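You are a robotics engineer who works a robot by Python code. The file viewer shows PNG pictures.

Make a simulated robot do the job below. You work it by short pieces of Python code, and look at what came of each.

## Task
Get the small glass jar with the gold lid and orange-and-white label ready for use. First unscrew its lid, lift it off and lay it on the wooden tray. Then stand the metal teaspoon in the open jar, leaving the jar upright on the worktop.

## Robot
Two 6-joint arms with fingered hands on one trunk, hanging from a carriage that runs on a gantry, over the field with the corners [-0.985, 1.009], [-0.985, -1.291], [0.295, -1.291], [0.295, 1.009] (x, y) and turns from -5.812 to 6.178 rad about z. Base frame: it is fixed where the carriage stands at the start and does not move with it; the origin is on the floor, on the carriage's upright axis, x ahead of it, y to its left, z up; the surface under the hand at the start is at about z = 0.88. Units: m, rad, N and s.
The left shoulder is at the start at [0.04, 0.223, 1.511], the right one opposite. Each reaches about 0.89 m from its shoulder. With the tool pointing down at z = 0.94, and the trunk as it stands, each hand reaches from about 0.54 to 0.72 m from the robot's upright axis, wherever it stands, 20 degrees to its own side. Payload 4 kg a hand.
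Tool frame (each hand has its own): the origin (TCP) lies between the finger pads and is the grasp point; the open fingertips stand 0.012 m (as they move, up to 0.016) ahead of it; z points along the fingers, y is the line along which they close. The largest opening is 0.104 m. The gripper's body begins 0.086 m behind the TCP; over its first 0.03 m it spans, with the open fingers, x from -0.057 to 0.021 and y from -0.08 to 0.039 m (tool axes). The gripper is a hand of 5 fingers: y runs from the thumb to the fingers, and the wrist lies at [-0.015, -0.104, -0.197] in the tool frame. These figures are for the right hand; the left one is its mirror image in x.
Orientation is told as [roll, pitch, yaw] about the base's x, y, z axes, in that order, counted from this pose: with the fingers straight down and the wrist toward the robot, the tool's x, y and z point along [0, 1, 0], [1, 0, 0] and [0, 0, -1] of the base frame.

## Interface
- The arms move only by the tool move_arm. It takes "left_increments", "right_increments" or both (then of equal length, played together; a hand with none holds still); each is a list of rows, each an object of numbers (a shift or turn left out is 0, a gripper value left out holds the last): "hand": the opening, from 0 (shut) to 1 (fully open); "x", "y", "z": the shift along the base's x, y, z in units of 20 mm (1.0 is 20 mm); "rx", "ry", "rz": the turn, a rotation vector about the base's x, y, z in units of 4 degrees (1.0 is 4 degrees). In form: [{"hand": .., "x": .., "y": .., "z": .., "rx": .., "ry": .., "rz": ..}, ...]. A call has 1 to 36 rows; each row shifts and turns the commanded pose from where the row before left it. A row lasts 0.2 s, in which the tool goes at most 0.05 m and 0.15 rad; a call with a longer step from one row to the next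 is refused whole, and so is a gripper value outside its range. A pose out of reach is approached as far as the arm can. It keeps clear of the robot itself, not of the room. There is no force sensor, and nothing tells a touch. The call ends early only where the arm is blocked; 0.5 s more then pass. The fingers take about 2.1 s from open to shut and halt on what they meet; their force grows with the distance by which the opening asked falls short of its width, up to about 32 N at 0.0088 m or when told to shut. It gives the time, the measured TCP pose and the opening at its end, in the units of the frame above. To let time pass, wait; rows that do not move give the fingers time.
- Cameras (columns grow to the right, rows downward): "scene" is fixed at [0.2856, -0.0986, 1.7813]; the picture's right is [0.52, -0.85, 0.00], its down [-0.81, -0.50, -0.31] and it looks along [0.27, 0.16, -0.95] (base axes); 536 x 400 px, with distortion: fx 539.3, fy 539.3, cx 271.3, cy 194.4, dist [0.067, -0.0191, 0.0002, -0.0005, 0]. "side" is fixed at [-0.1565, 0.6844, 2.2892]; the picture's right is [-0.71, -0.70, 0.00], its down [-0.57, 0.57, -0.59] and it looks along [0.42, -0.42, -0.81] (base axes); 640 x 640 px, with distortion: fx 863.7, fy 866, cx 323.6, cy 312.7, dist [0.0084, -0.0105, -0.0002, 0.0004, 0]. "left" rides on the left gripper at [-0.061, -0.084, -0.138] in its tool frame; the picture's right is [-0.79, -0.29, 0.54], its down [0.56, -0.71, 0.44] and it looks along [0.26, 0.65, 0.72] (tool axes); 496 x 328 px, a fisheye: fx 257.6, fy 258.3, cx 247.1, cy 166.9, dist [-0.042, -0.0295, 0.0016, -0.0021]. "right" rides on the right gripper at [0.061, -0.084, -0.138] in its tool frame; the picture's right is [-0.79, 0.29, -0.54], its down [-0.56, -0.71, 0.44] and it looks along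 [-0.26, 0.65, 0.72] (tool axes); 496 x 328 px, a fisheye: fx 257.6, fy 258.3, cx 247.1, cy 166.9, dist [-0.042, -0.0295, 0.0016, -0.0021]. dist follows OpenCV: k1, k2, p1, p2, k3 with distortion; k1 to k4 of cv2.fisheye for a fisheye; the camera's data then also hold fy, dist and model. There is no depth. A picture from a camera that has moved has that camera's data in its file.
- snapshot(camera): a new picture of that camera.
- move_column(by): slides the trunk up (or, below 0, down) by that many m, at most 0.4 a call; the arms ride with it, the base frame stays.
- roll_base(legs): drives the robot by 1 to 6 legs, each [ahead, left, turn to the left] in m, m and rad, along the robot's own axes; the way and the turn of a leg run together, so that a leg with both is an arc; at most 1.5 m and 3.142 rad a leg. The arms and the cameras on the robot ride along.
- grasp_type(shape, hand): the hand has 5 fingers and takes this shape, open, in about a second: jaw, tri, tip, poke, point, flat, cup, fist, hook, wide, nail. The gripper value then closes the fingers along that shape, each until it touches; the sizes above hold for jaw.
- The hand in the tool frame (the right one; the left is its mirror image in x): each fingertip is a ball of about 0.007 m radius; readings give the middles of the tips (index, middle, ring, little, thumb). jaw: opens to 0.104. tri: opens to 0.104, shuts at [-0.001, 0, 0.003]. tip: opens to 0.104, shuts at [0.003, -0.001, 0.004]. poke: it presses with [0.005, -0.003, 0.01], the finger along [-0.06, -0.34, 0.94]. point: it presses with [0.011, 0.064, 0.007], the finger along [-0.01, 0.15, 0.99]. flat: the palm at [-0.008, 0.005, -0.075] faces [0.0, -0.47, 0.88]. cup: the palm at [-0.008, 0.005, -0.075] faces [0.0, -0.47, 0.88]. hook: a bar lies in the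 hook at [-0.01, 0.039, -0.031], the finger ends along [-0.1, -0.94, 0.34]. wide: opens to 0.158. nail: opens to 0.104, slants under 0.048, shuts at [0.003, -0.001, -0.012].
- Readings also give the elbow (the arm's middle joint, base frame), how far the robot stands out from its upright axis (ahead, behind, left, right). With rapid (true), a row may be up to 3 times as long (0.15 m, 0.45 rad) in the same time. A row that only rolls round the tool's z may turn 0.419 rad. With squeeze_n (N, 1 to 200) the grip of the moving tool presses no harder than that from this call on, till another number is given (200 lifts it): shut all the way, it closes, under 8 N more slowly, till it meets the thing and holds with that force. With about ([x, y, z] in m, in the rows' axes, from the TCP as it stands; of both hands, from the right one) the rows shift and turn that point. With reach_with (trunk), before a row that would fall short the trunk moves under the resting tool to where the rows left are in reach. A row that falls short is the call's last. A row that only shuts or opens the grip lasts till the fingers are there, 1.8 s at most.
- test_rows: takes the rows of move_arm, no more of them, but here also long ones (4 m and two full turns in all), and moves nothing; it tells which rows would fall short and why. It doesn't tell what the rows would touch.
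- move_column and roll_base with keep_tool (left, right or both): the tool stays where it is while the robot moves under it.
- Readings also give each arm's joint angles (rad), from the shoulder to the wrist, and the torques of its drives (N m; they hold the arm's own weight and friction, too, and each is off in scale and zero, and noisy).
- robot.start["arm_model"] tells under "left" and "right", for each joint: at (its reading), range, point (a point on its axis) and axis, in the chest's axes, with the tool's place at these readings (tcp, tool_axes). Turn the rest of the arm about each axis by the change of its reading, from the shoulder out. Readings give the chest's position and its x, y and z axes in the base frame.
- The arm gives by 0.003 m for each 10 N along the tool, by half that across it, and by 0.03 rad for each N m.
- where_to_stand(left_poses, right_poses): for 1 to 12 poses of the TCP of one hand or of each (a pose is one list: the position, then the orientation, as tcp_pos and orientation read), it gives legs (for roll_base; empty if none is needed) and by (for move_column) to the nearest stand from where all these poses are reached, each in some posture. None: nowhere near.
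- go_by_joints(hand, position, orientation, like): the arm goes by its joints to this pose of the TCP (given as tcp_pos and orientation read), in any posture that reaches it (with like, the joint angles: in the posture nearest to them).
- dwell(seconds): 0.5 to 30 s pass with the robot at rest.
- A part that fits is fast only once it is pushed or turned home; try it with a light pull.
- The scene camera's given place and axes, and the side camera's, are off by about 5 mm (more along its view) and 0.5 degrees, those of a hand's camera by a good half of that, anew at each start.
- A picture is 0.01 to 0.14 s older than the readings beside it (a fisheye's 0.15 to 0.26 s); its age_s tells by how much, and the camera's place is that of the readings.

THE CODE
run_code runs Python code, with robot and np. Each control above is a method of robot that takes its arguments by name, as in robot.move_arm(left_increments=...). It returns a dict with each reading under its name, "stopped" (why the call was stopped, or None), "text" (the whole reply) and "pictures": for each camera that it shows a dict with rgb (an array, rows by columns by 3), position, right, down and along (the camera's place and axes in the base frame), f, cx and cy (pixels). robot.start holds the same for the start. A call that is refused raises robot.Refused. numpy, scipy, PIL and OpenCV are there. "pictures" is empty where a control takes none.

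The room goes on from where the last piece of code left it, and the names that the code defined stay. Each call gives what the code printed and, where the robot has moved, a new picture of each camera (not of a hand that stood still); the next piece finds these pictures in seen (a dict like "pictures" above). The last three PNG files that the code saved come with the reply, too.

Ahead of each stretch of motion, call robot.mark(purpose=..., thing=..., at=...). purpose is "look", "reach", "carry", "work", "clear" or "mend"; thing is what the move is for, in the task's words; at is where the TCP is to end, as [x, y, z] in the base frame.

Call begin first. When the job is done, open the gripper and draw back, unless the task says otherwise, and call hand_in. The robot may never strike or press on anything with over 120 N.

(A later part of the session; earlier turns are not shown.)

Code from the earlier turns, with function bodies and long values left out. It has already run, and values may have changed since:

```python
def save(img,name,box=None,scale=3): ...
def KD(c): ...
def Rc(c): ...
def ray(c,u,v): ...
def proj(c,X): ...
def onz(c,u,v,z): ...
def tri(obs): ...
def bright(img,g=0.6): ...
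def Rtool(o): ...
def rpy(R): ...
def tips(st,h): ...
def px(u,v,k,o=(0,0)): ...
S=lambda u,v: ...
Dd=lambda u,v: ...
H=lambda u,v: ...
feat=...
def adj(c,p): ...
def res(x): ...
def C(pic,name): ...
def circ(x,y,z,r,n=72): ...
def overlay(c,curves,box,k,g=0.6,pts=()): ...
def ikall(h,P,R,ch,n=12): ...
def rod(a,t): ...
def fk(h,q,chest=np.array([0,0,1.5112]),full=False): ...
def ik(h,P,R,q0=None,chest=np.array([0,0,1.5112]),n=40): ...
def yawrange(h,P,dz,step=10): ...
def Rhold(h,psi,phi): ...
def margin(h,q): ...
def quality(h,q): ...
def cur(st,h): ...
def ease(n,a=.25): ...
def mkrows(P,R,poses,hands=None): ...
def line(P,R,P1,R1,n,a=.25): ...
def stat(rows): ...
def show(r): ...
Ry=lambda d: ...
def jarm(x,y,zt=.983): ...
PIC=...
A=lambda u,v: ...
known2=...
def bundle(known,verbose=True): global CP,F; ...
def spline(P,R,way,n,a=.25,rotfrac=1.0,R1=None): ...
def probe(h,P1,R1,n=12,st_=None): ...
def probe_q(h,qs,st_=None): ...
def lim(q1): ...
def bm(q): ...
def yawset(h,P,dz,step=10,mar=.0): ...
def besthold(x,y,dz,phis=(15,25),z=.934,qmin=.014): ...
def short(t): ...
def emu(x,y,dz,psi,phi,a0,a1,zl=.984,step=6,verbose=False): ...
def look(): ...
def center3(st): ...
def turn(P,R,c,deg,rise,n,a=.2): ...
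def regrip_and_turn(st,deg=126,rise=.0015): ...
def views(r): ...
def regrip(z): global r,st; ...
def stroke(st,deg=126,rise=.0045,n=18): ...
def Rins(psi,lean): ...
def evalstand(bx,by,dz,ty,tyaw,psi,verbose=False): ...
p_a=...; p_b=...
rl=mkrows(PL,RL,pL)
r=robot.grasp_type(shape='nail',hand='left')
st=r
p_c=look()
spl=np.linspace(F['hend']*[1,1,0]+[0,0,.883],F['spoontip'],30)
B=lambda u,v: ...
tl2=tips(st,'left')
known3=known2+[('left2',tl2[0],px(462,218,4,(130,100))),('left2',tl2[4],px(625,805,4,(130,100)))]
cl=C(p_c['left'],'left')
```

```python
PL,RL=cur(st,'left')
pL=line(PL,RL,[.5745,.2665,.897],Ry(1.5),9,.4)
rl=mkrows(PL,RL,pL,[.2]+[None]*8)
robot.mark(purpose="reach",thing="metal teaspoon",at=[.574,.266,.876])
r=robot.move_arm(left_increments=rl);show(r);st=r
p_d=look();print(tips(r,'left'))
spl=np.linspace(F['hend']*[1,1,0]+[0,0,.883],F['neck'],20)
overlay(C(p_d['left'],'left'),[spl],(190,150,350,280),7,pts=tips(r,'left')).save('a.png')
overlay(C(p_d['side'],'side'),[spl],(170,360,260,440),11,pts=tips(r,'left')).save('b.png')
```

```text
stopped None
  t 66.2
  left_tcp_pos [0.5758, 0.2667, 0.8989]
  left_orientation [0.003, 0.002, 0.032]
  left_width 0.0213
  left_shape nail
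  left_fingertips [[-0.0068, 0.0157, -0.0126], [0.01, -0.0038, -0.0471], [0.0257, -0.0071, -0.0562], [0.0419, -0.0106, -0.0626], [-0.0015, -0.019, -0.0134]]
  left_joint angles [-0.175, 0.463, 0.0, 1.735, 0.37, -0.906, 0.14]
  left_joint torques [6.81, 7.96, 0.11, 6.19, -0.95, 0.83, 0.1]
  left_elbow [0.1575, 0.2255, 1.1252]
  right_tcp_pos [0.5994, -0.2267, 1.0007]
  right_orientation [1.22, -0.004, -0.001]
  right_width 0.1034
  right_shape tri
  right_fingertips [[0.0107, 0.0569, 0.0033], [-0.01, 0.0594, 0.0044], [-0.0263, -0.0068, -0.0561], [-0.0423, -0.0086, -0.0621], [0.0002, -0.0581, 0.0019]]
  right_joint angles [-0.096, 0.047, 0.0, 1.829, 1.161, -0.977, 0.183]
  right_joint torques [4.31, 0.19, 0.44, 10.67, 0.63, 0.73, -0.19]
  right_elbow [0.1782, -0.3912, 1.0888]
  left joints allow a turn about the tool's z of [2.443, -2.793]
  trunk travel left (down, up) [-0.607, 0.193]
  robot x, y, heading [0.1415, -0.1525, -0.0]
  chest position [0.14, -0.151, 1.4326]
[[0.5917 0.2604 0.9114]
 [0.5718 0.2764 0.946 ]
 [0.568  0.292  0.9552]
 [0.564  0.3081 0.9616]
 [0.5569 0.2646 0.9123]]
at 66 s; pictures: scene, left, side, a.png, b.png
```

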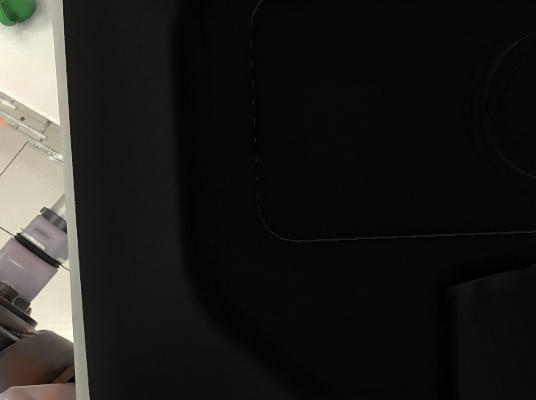

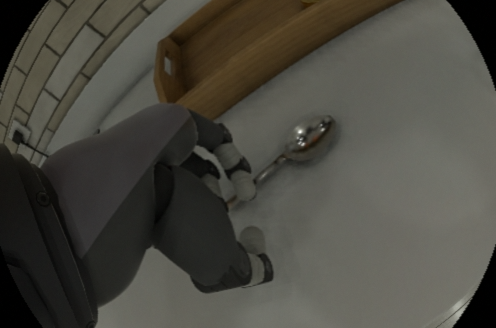

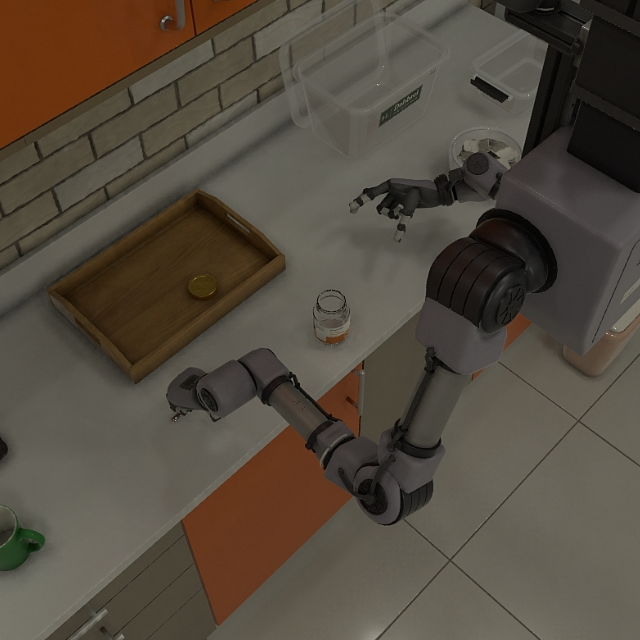

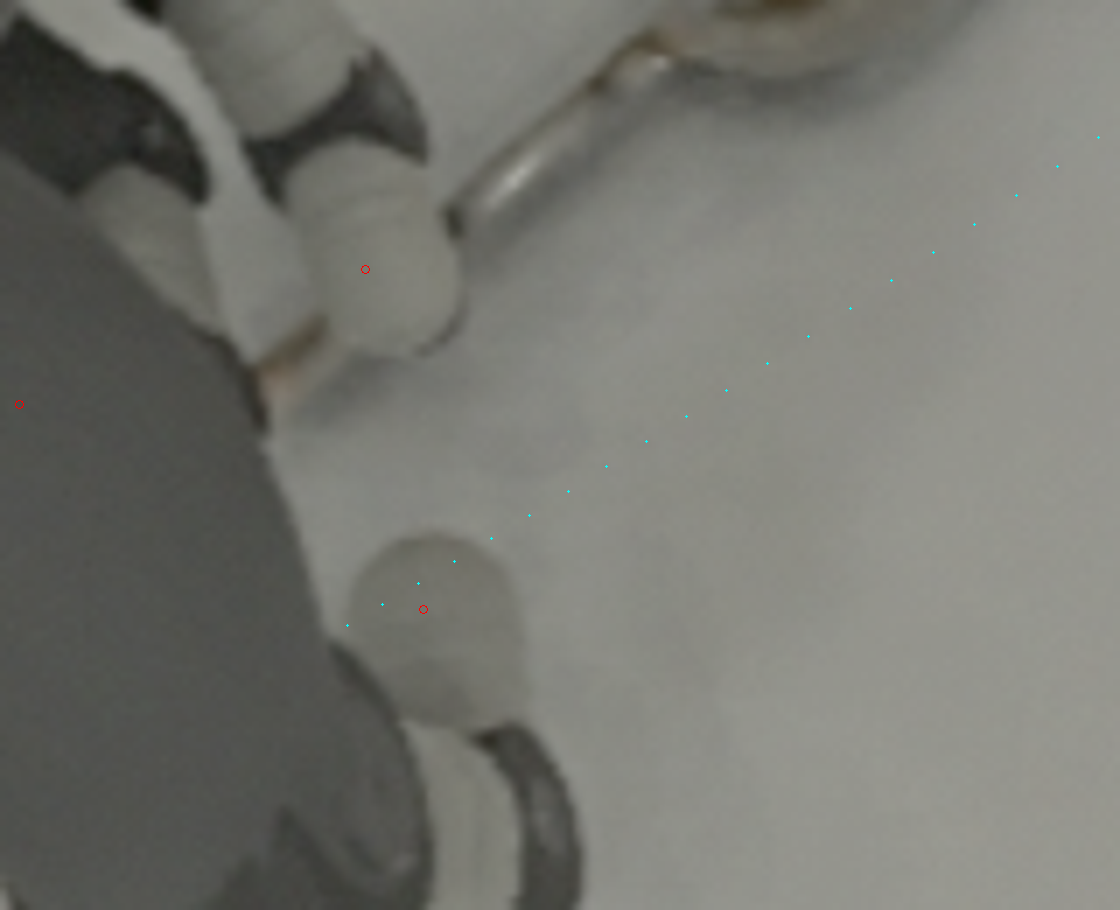

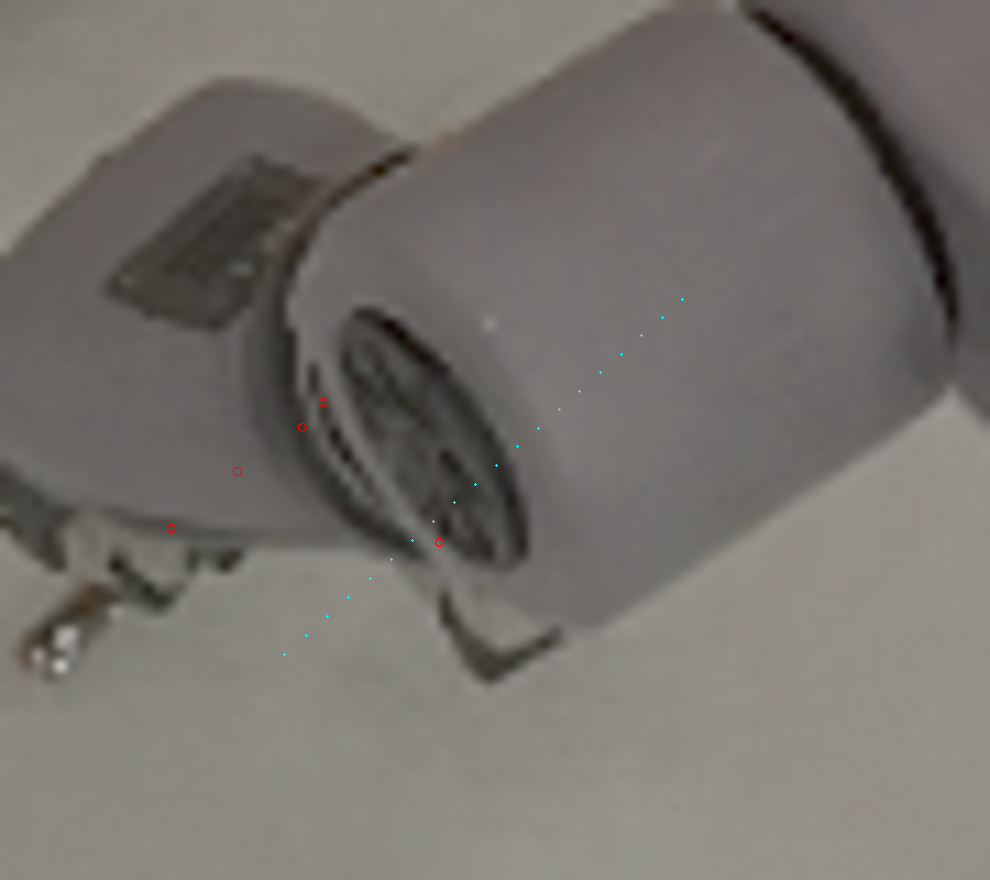

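```python
save(bright(p_d['left']['rgb'],.7),'a.png',(200,100,360,230),8)
save(bright(p_d['right']['rgb'],.6),'b.png',(40,190,160,300),10)
save(bright(p_d['side']['rgb'],.6),'c.png',(150,350,250,440),11)
cl=C(p_d['left'],'left');cs=C(p_d['side'],'side')
print(onz(cs,*px(35,668,11,(170,360)),.883),onz(cl,*px(665,45,7,(190,150)),.887),onz(cl,333,117,.886),onz(cl,*px(280,385,7,(190,150)),.885))
```

```text
[0.6025 0.3193 0.883 ] [0.6144 0.2297 0.887 ] [0.621 0.182 0.886] [0.6048 0.2871 0.885 ]
at 66 s; pictures: a.png, b.png, c.png
```

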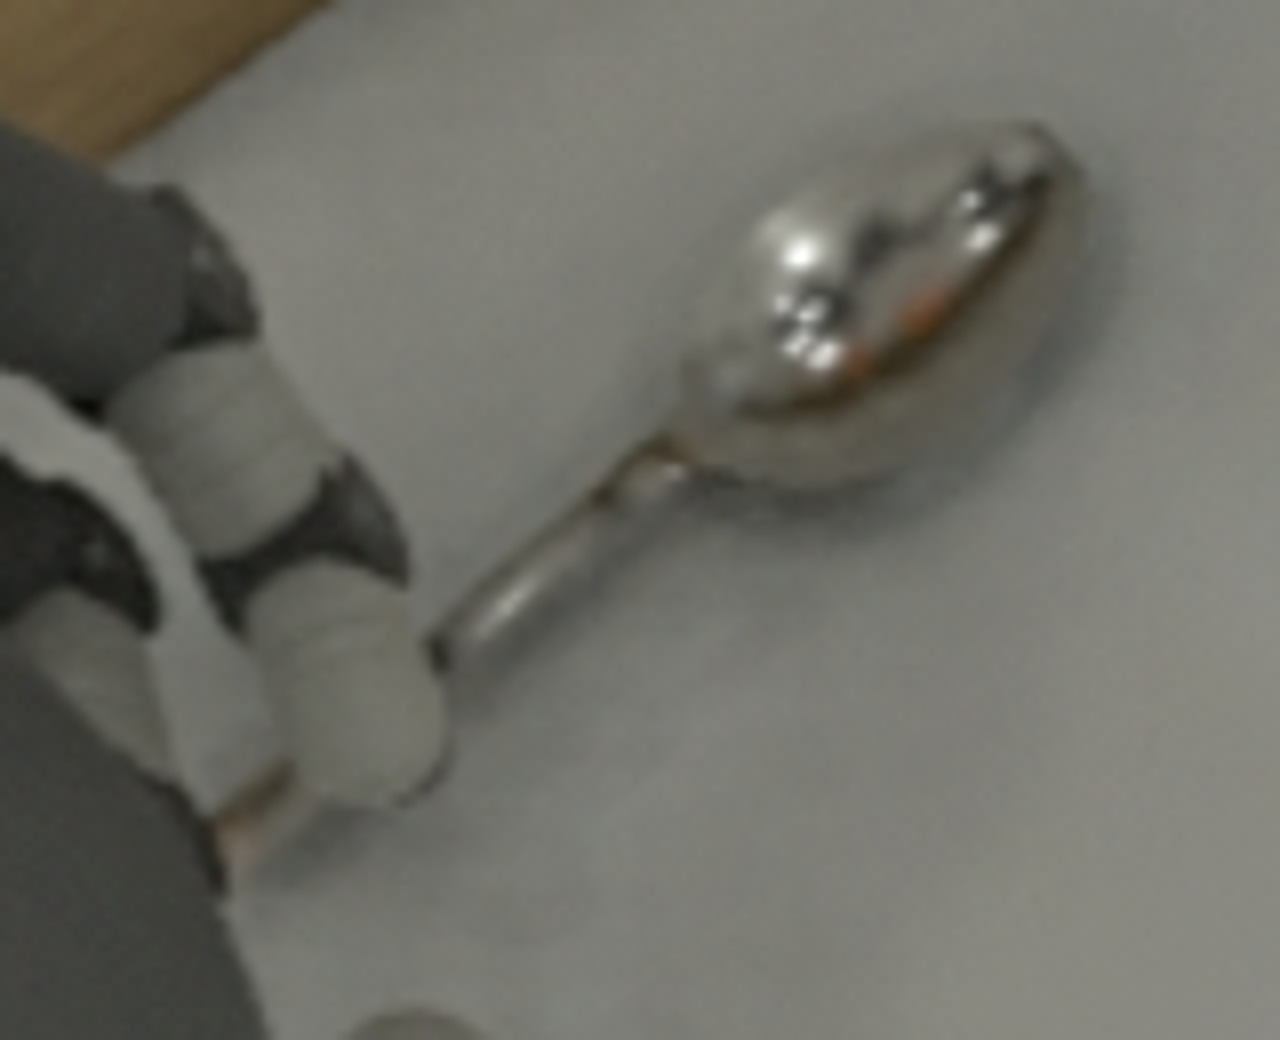

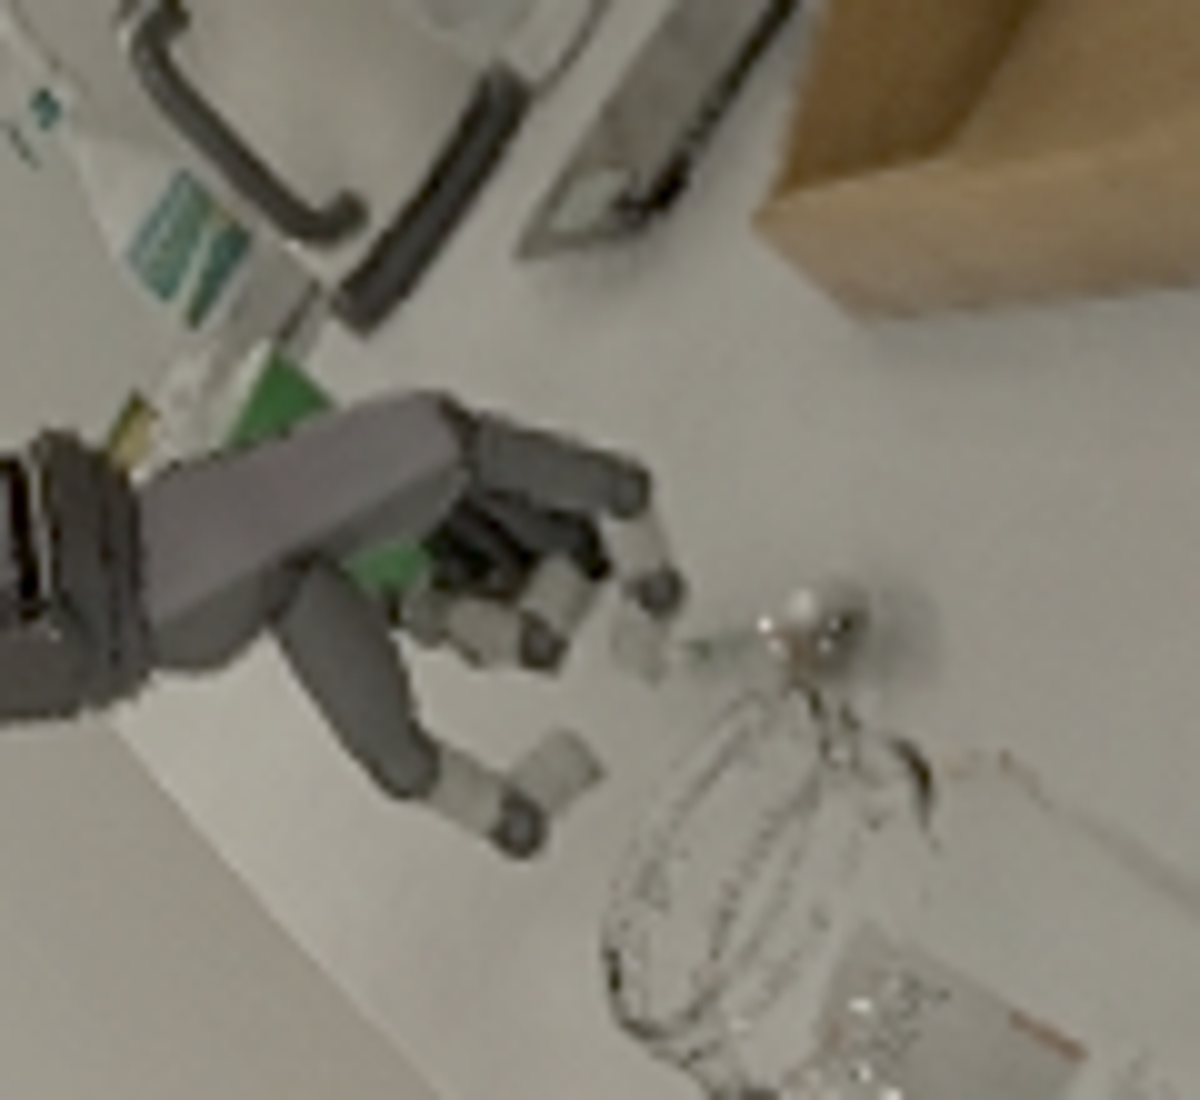

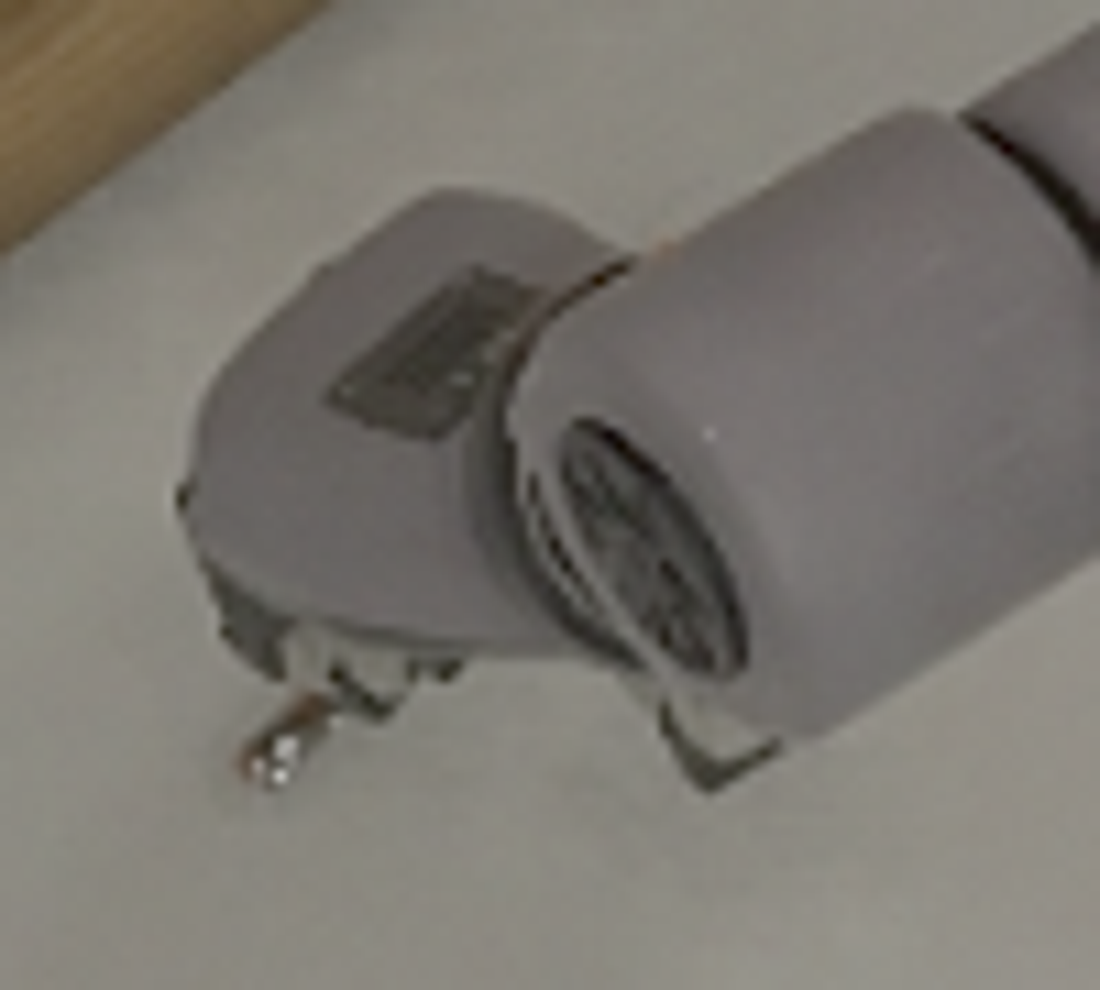

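```python
PL,RL=cur(st,'left')
pL=spline(PL,RL,[[.600,.292,.898],[.6065,.2985,.889]],6,.4,1,Ry(8))
rl=mkrows(PL,RL,pL);print(np.array([p for p,R in pL]))
robot.mark(purpose="mend",thing="metal teaspoon, which has shifted",at=[.6065,.2985,.875])
r=robot.move_arm(left_increments=rl);show(r);st=r
p_e=look();print(tips(r,'left'))
spl=np.linspace([.6025,.3193,.883],[.6144,.2297,.887],20)
overlay(C(p_e['left'],'left'),[spl],(200,130,380,280),7,pts=tips(r,'left')).save('a.png')
overlay(C(p_e['right'],'right'),[spl],(50,190,170,300),9,pts=tips(r,'left')).save('b.png')
```

```text
[[0.578  0.2691 0.8989]
 [0.5843 0.2757 0.8988]
 [0.5933 0.2851 0.8985]
 [0.6011 0.2931 0.8976]
 [0.6052 0.2973 0.8915]
 [0.6065 0.2985 0.889 ]]
stopped None
  t 67.9
  left_tcp_pos [0.6064, 0.2986, 0.8876]
  left_orientation [-0.002, -0.002, 0.142]
  left_width 0.0209
  left_shape nail
  left_fingertips [[-0.0068, 0.016, -0.0123], [0.01, -0.0038, -0.0471], [0.026, -0.0083, -0.0548], [0.0419, -0.0106, -0.0626], [-0.0015, -0.019, -0.0134]]
  left_joint angles [-0.059, 0.457, 0.0, 1.569, 0.346, -0.871, 0.188]
  left_joint torques [8.08, 8.58, -0.1, 6.31, -0.96, 0.86, 0.19]
  left_elbow [0.1912, 0.2248, 1.1242]
  right_tcp_pos [0.5993, -0.2268, 1.0007]
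  right_orientation [1.22, -0.004, -0.001]
  right_width 0.1034
  right_shape tri
  right_fingertips [[0.0107, 0.0569, 0.0033], [-0.01, 0.0594, 0.0044], [-0.0263, -0.0068, -0.0561], [-0.0423, -0.0086, -0.0621], [0.0002, -0.0581, 0.0019]]
  right_joint angles [-0.096, 0.047, 0.0, 1.829, 1.161, -0.977, 0.183]
  right_joint torques [4.62, 0.06, -0.49, 10.39, 0.52, 0.66, -0.21]
  right_elbow [0.1782, -0.3912, 1.0888]
  left joints allow a turn about the tool's z of [1.92, -2.793]
  trunk travel left (down, up) [-0.607, 0.193]
  robot x, y, heading [0.1415, -0.1525, -0.0]
  chest position [0.14, -0.1511, 1.4326]
[[0.6232 0.2942 0.8999]
 [0.6011 0.308  0.9347]
 [0.5944 0.3233 0.9423]
 [0.5898 0.3387 0.9501]
 [0.5878 0.2944 0.901 ]]
at 68 s; pictures: scene, left, side, a.png, b.png
```

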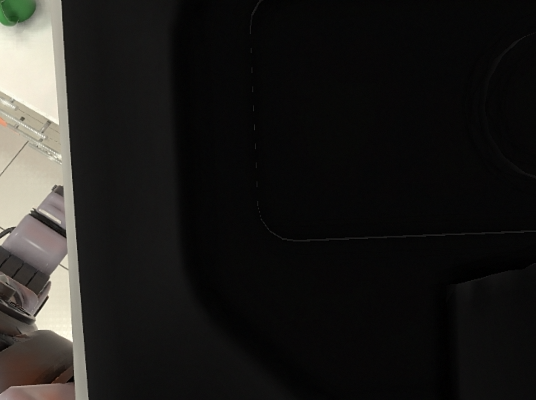

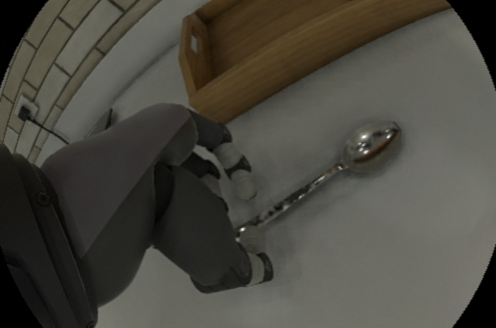

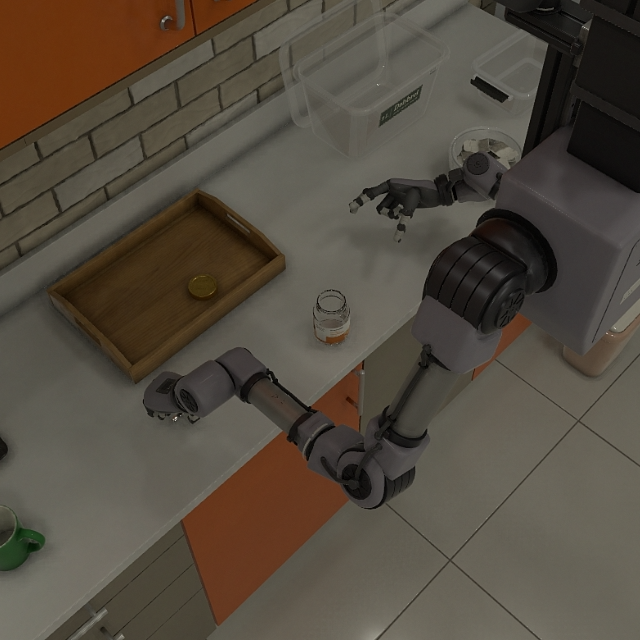

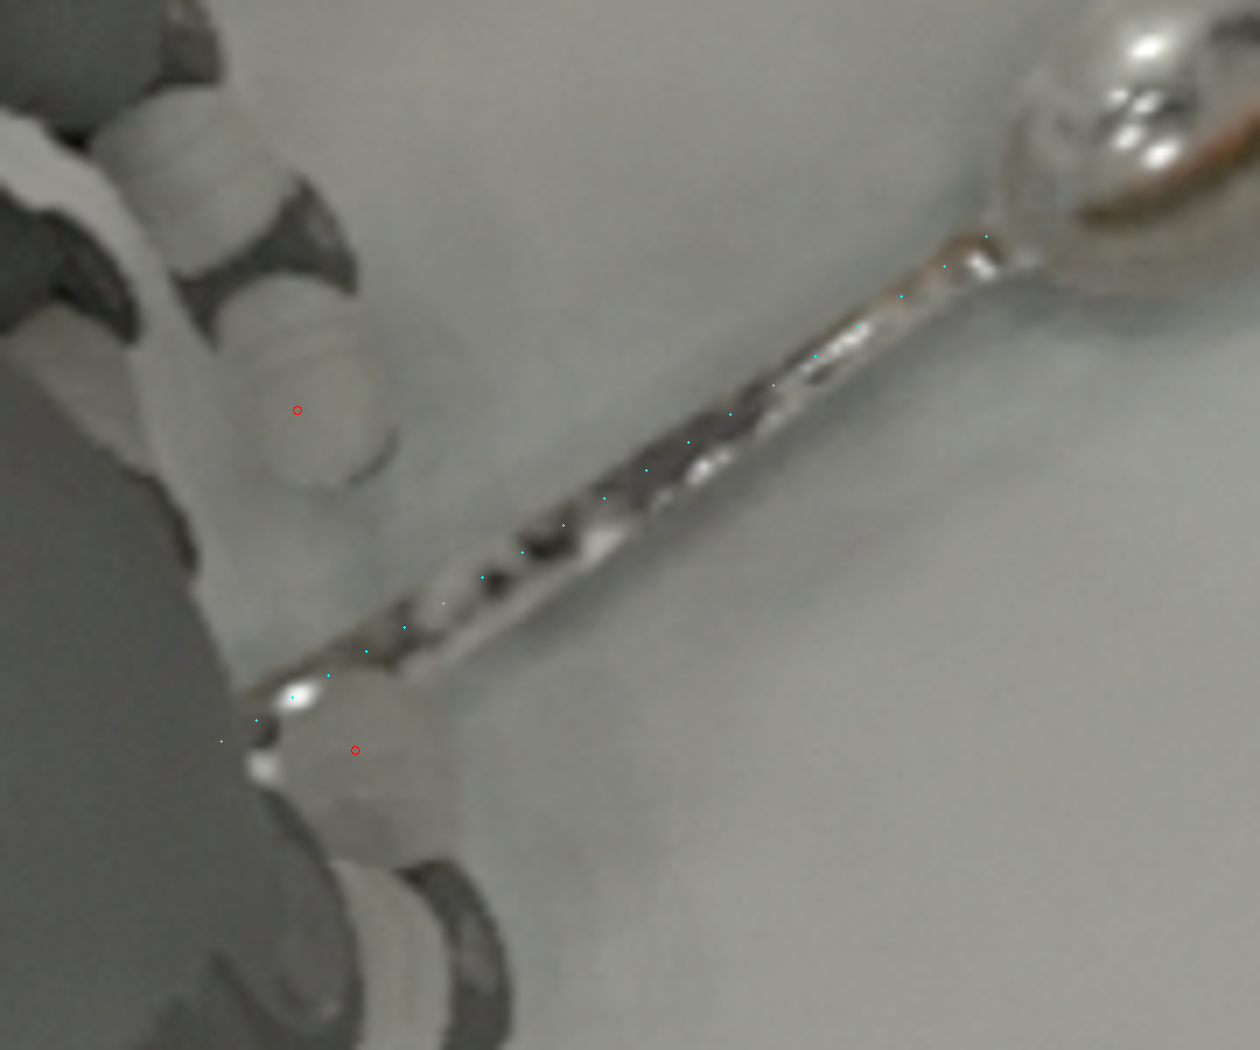

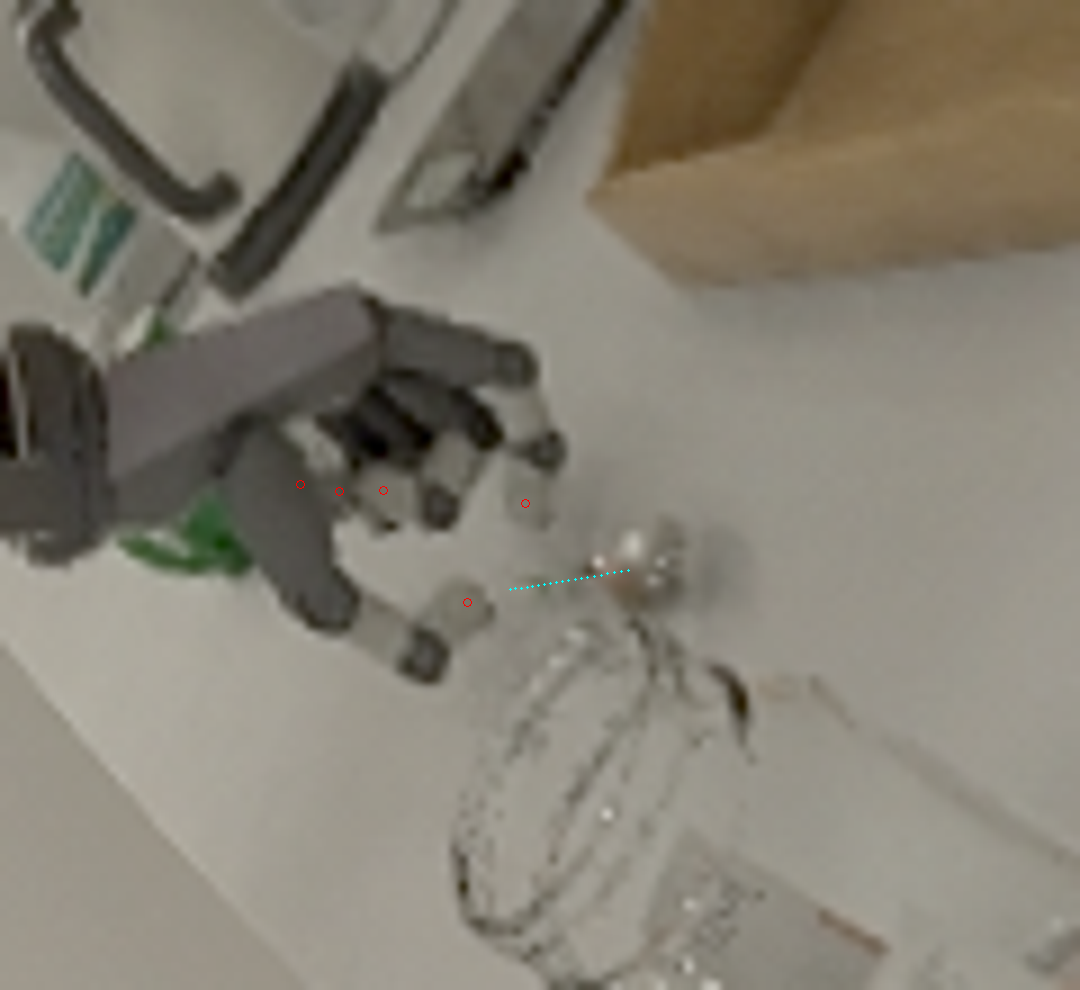

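```python
PL,RL=cur(st,'left')
pL=line(PL,RL,[PL[0],PL[1],.872],RL,4,.5)
rl=mkrows(PL,RL,pL)
robot.mark(purpose="reach",thing="metal teaspoon",at=[.6064,.2986,.873])
r=robot.move_arm(left_increments=rl);st=r
print(r['stopped'],r['left_tcp_pos'],r['left_orientation'],r['left_joint torques'],r['left_width']);print(tips(r,'left'))
p_f=look()
overlay(C(p_f['left'],'left'),[spl],(200,130,380,280),6,pts=tips(r,'left')).save('a.png')
```

```text
None [0.605, 0.2974, 0.8754] [-0.002, -0.003, 0.14] [7.02, 8.45, -0.02, 4.75, -0.65, 0.48, 0.1] 0.0212
[[0.6217 0.2927 0.8877]
 [0.5997 0.3068 0.9225]
 [0.593  0.3221 0.9301]
 [0.5885 0.3375 0.9379]
 [0.5864 0.2933 0.8887]]
at 69 s; pictures: scene, left, side, a.png
```

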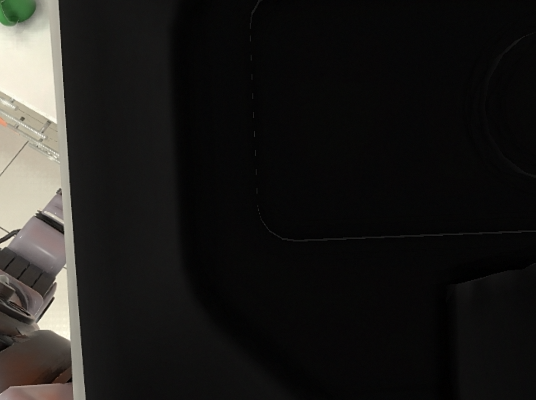

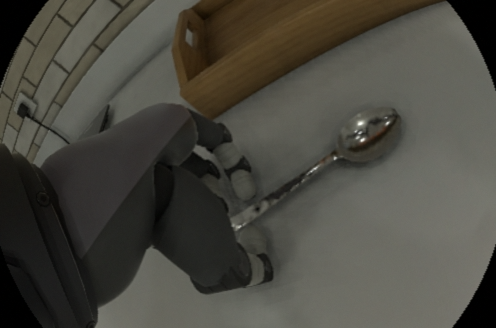

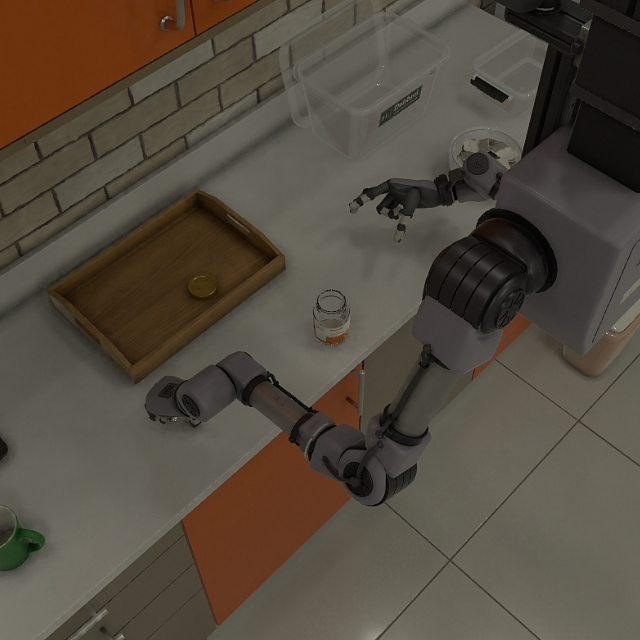

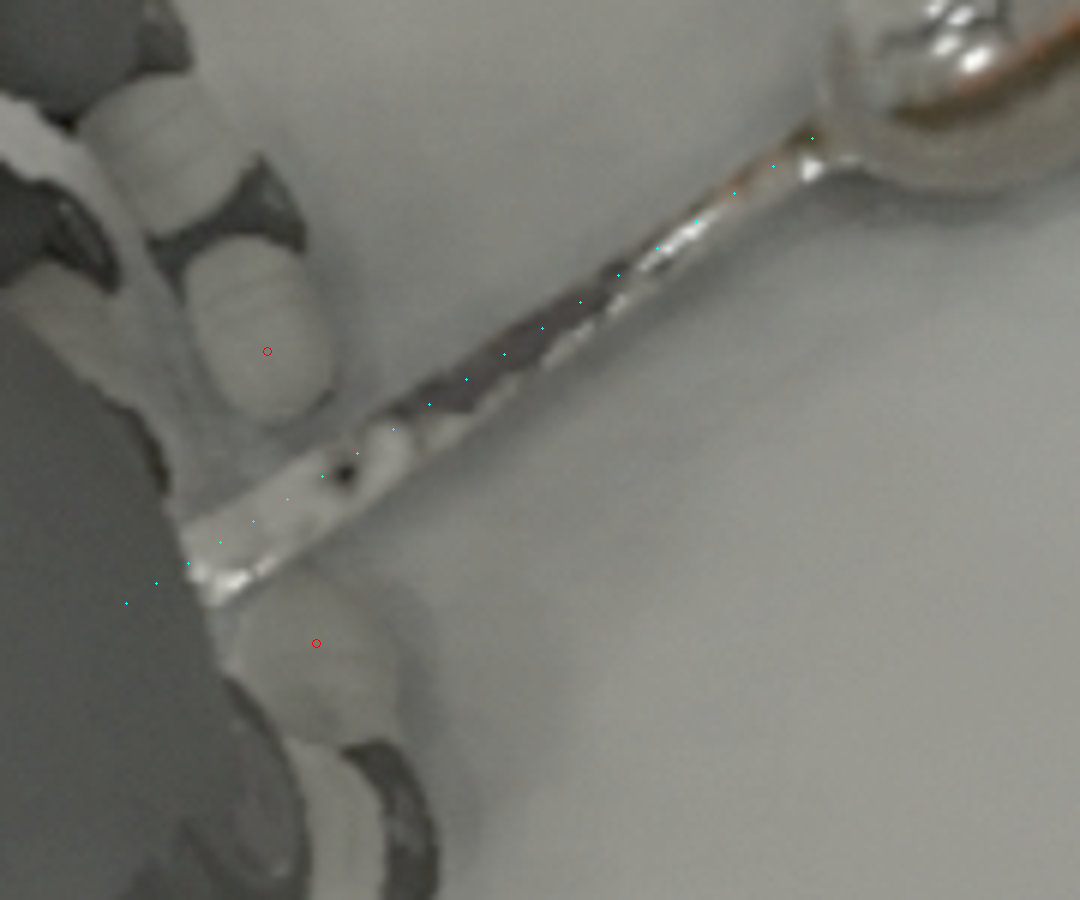

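```python
r=robot.move_arm(left_increments=[{'hand':0.0}],squeeze_n=5);st=r
print(r['t'],r['stopped'],r['left_tcp_pos'],r['left_orientation'],r['left_joint torques'],r['left_width'],r['left_fingertips']);print(tips(r,'left'))
p_g=look()
overlay(C(p_g['left'],'left'),[spl],(200,100,420,280),5,pts=tips(r,'left')).save('a.png')
```

```text
69.8 None [0.6063, 0.2971, 0.8747] [-0.003, -0.005, 0.141] [6.9, 7.57, 0.05, 4.58, -0.71, 0.39, 0.09] 0.0112 [[-0.007, 0.009, -0.0113], [0.01, -0.0038, -0.0471], [0.026, -0.0083, -0.0548], [0.0419, -0.0106, -0.0626], [-0.0007, -0.0141, -0.0134]]
[[0.6161 0.2915 0.8861]
 [0.6009 0.3066 0.9218]
 [0.5941 0.3218 0.9294]
 [0.5896 0.3372 0.9371]
 [0.5924 0.2945 0.888 ]]
at 70 s; pictures: scene, left, side, a.png
```

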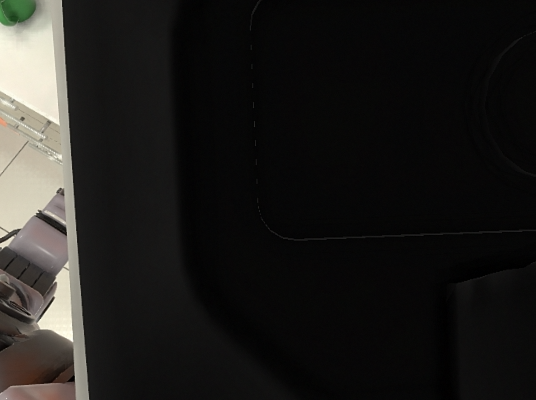

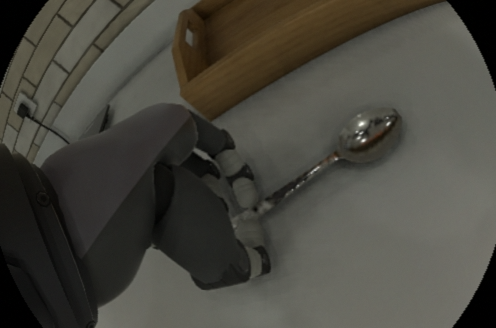

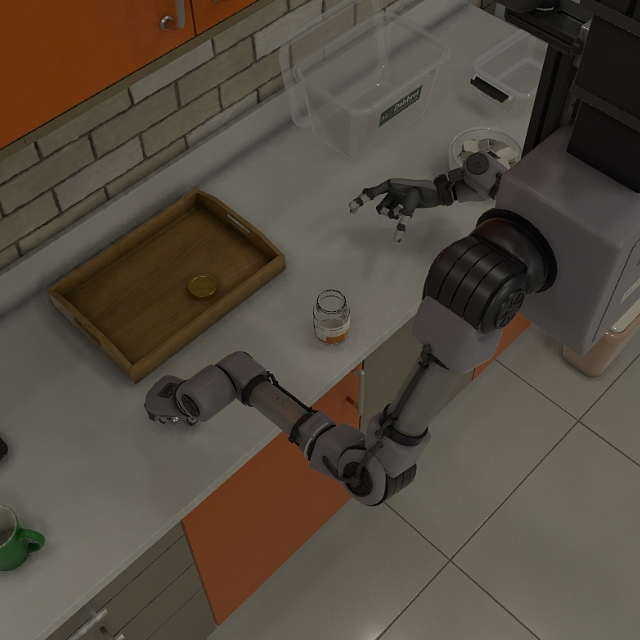

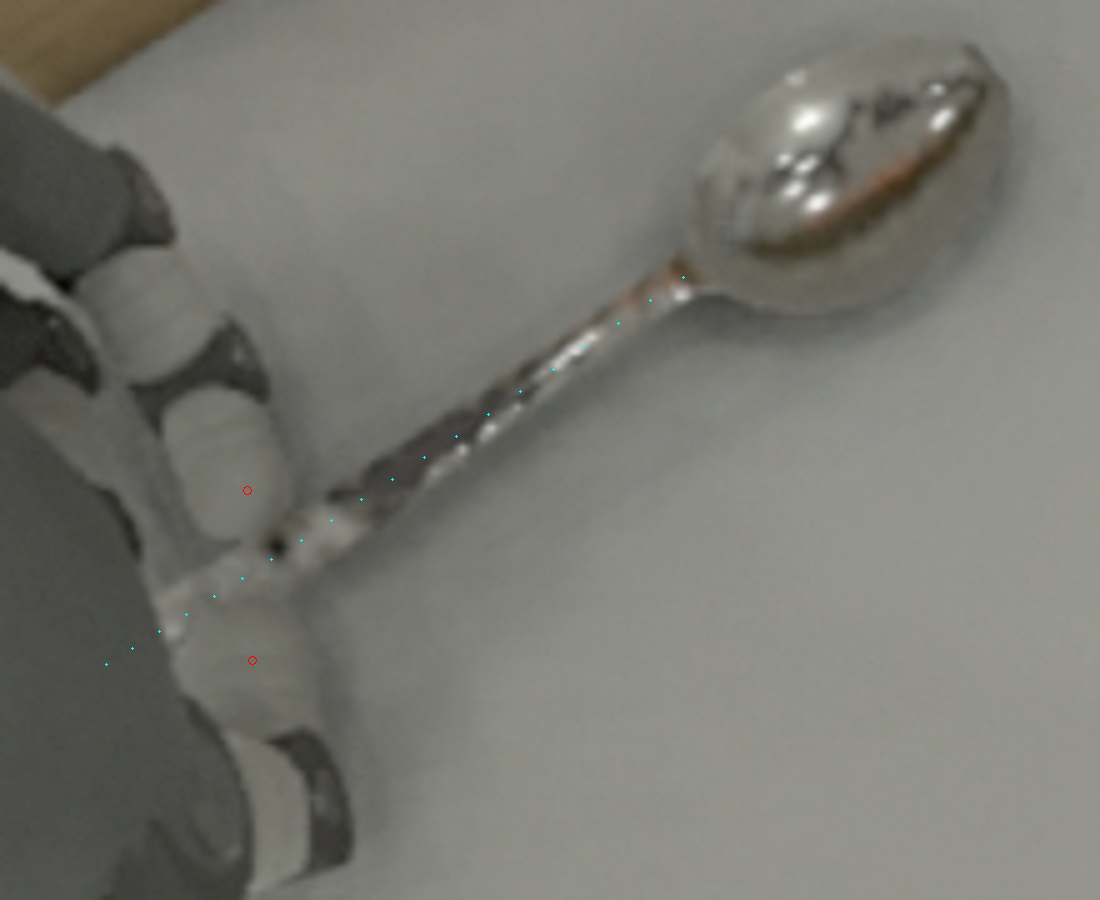

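```python
robot.mark(purpose="carry",thing="metal teaspoon",at=[.54,-.035,1.0])
r=robot.move_arm(left_increments=[{'z':.1},{'z':.2},{'z':.3}]+[{'z':.4}]*5);st=r
print(r['t'],r['stopped'],r['left_tcp_pos'],r['left_orientation'],r['left_joint torques'],r['left_width'],r['left_fingertips']);print(tips(r,'left'))
p_h=look()
overlay(C(p_h['left'],'left'),[],(200,100,440,300),5,pts=tips(r,'left')).save('a.png')
overlay(C(p_h['right'],'right'),[],(50,180,170,300),9,pts=tips(r,'left')).save('b.png')
```

```text
72.0 None [0.6042, 0.2982, 0.9235] [-0.003, -0.003, 0.141] [8.69, 9.73, -0.19, 5.86, -0.83, 0.72, 0.12] 0.0 [[-0.0058, 0.0033, -0.0112], [0.0084, -0.0027, -0.0566], [0.0276, -0.0047, -0.0641], [0.043, -0.0086, -0.0689], [0.0005, -0.0091, -0.0133]]
[[0.6082 0.2929 0.9347]
 [0.6002 0.3063 0.9801]
 [0.5955 0.325  0.9875]
 [0.5894 0.3397 0.9922]
 [0.5951 0.2975 0.9368]]
at 72 s; pictures: scene, left, side, a.png, b.png
```

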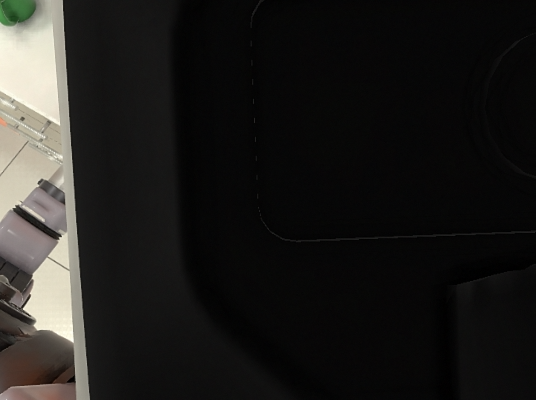

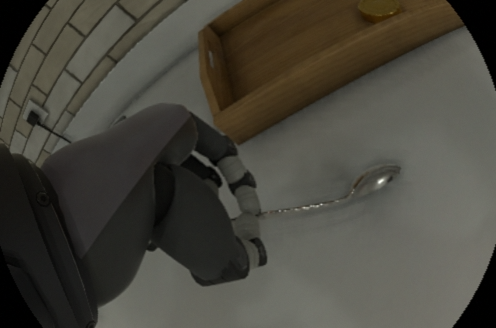

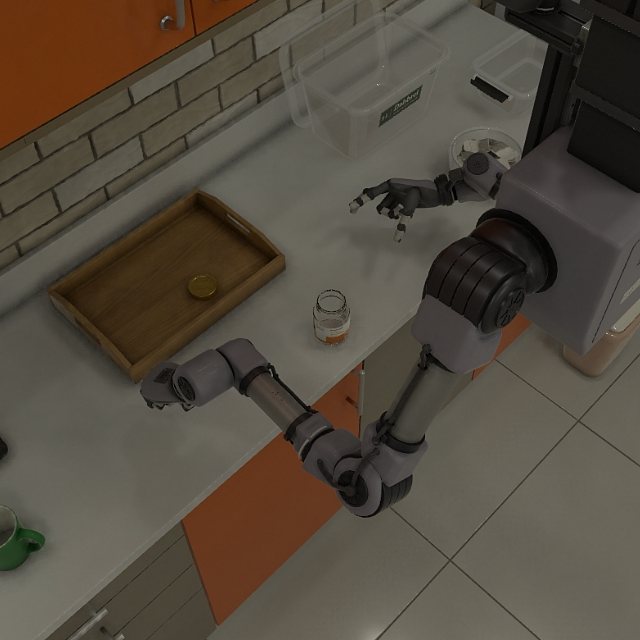

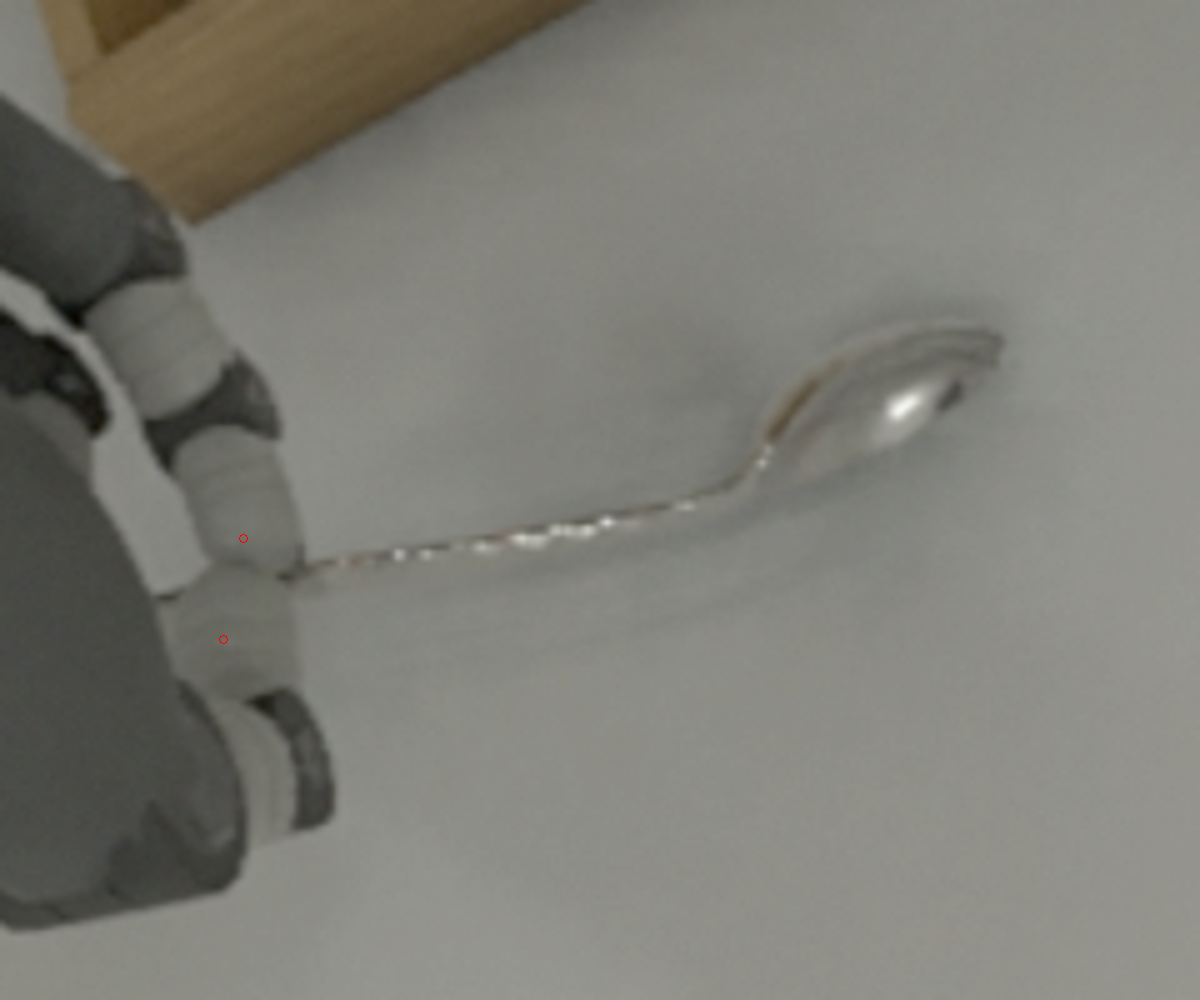

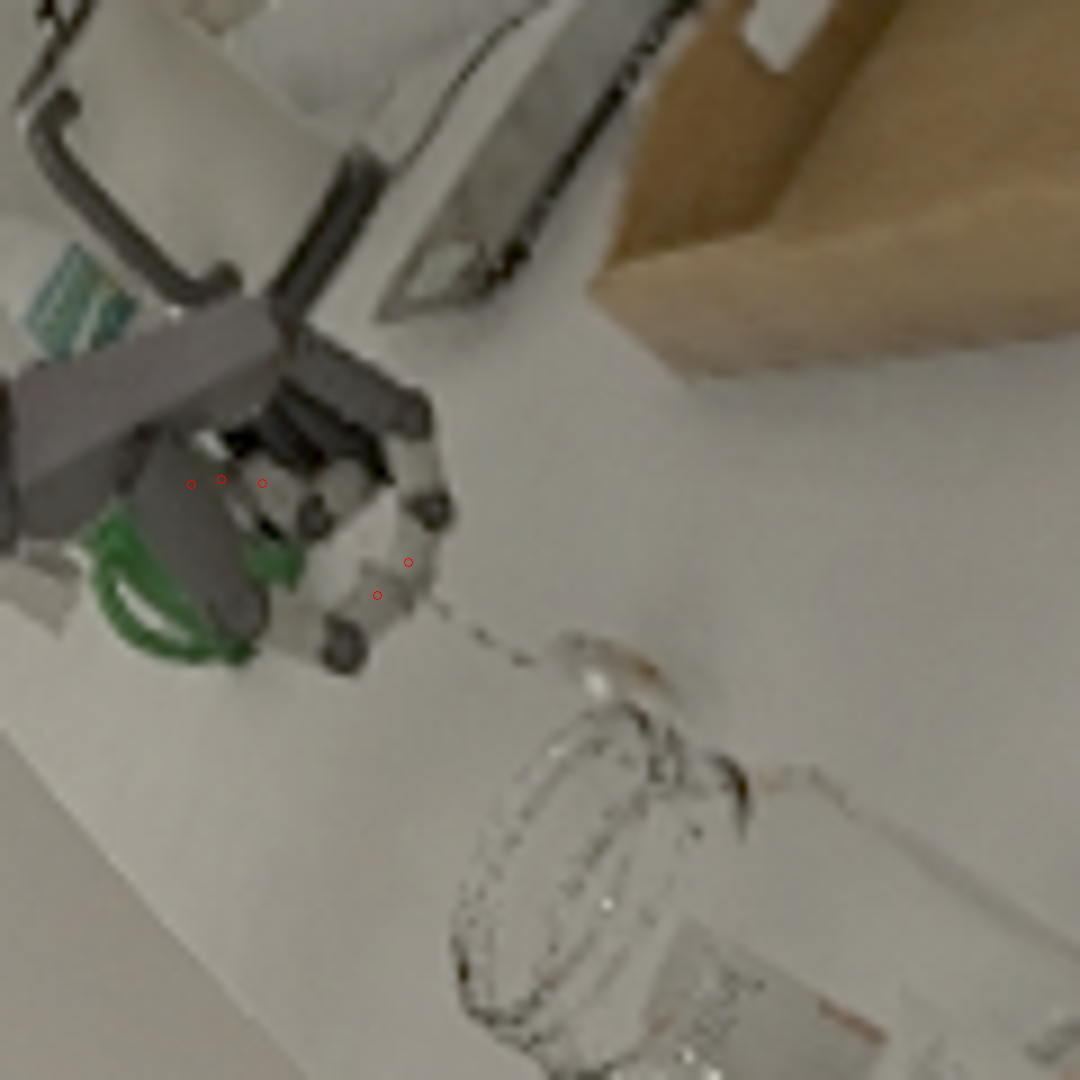

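```python
PL,RL=cur(st,'left')
pin=tips(st,'left')[[0,4]].mean(0);cl=C(p_h['left'],'left')
tipw=onz(cl,*px(1003,345,5,(200,100)),.888);print(pin,tipw,np.linalg.norm(pin-tipw))
print(tri([(cl,*px(1003,345,5,(200,100))),(C(p_h['right'],'right'),*px(680,712,9,(50,180)))]))
d=pin-tipw;L=np.linalg.norm(d);hdir=d*[1,1,0];hdir/=np.linalg.norm(hdir);a0=np.arcsin(d[2]/L)
way=[tipw+L*(np.cos(a)*hdir+[0,0,np.sin(a)])+(PL-pin)+[0,0,e] for a,e in zip(np.linspace(a0,np.radians(75),5)[1:],[0,0,.001,.004])]
way.append(way[-1]-hdir*.025+[0,0,.03])
pL=spline(PL,RL,way,14,.25);print(np.array([p for p,R in pL]))
rl=mkrows(PL,RL,pL);print(stat(rl))
t=robot.test_rows(left_increments=rl)['text'];print(short(t))
```

```text
[0.6017 0.2952 0.9357] [0.6067 0.1907 0.888 ] 0.11501512129797097
(array([0.606 , 0.1902, 0.8847]), [0.002, 0.002])
[[0.6042 0.2974 0.9253]
 [0.6044 0.2947 0.9305]
 [0.6046 0.2898 0.9387]
 [0.605  0.2819 0.9494]
 [0.6054 0.2726 0.9592]
 [0.6059 0.2625 0.968 ]
 [0.6065 0.2515 0.9758]
 [0.607  0.2398 0.9824]
 [0.6076 0.2275 0.9882]
 [0.6081 0.2173 0.996 ]
 [0.6086 0.2082 1.0057]
 [0.6088 0.2025 1.0138]
 [0.609  0.1994 1.019 ]
 [0.609  0.1985 1.0208]]
(np.float64(0.013587641027051017), np.float64(0.0))
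every row is in reach
at 72 s; pictures: scene, side
```

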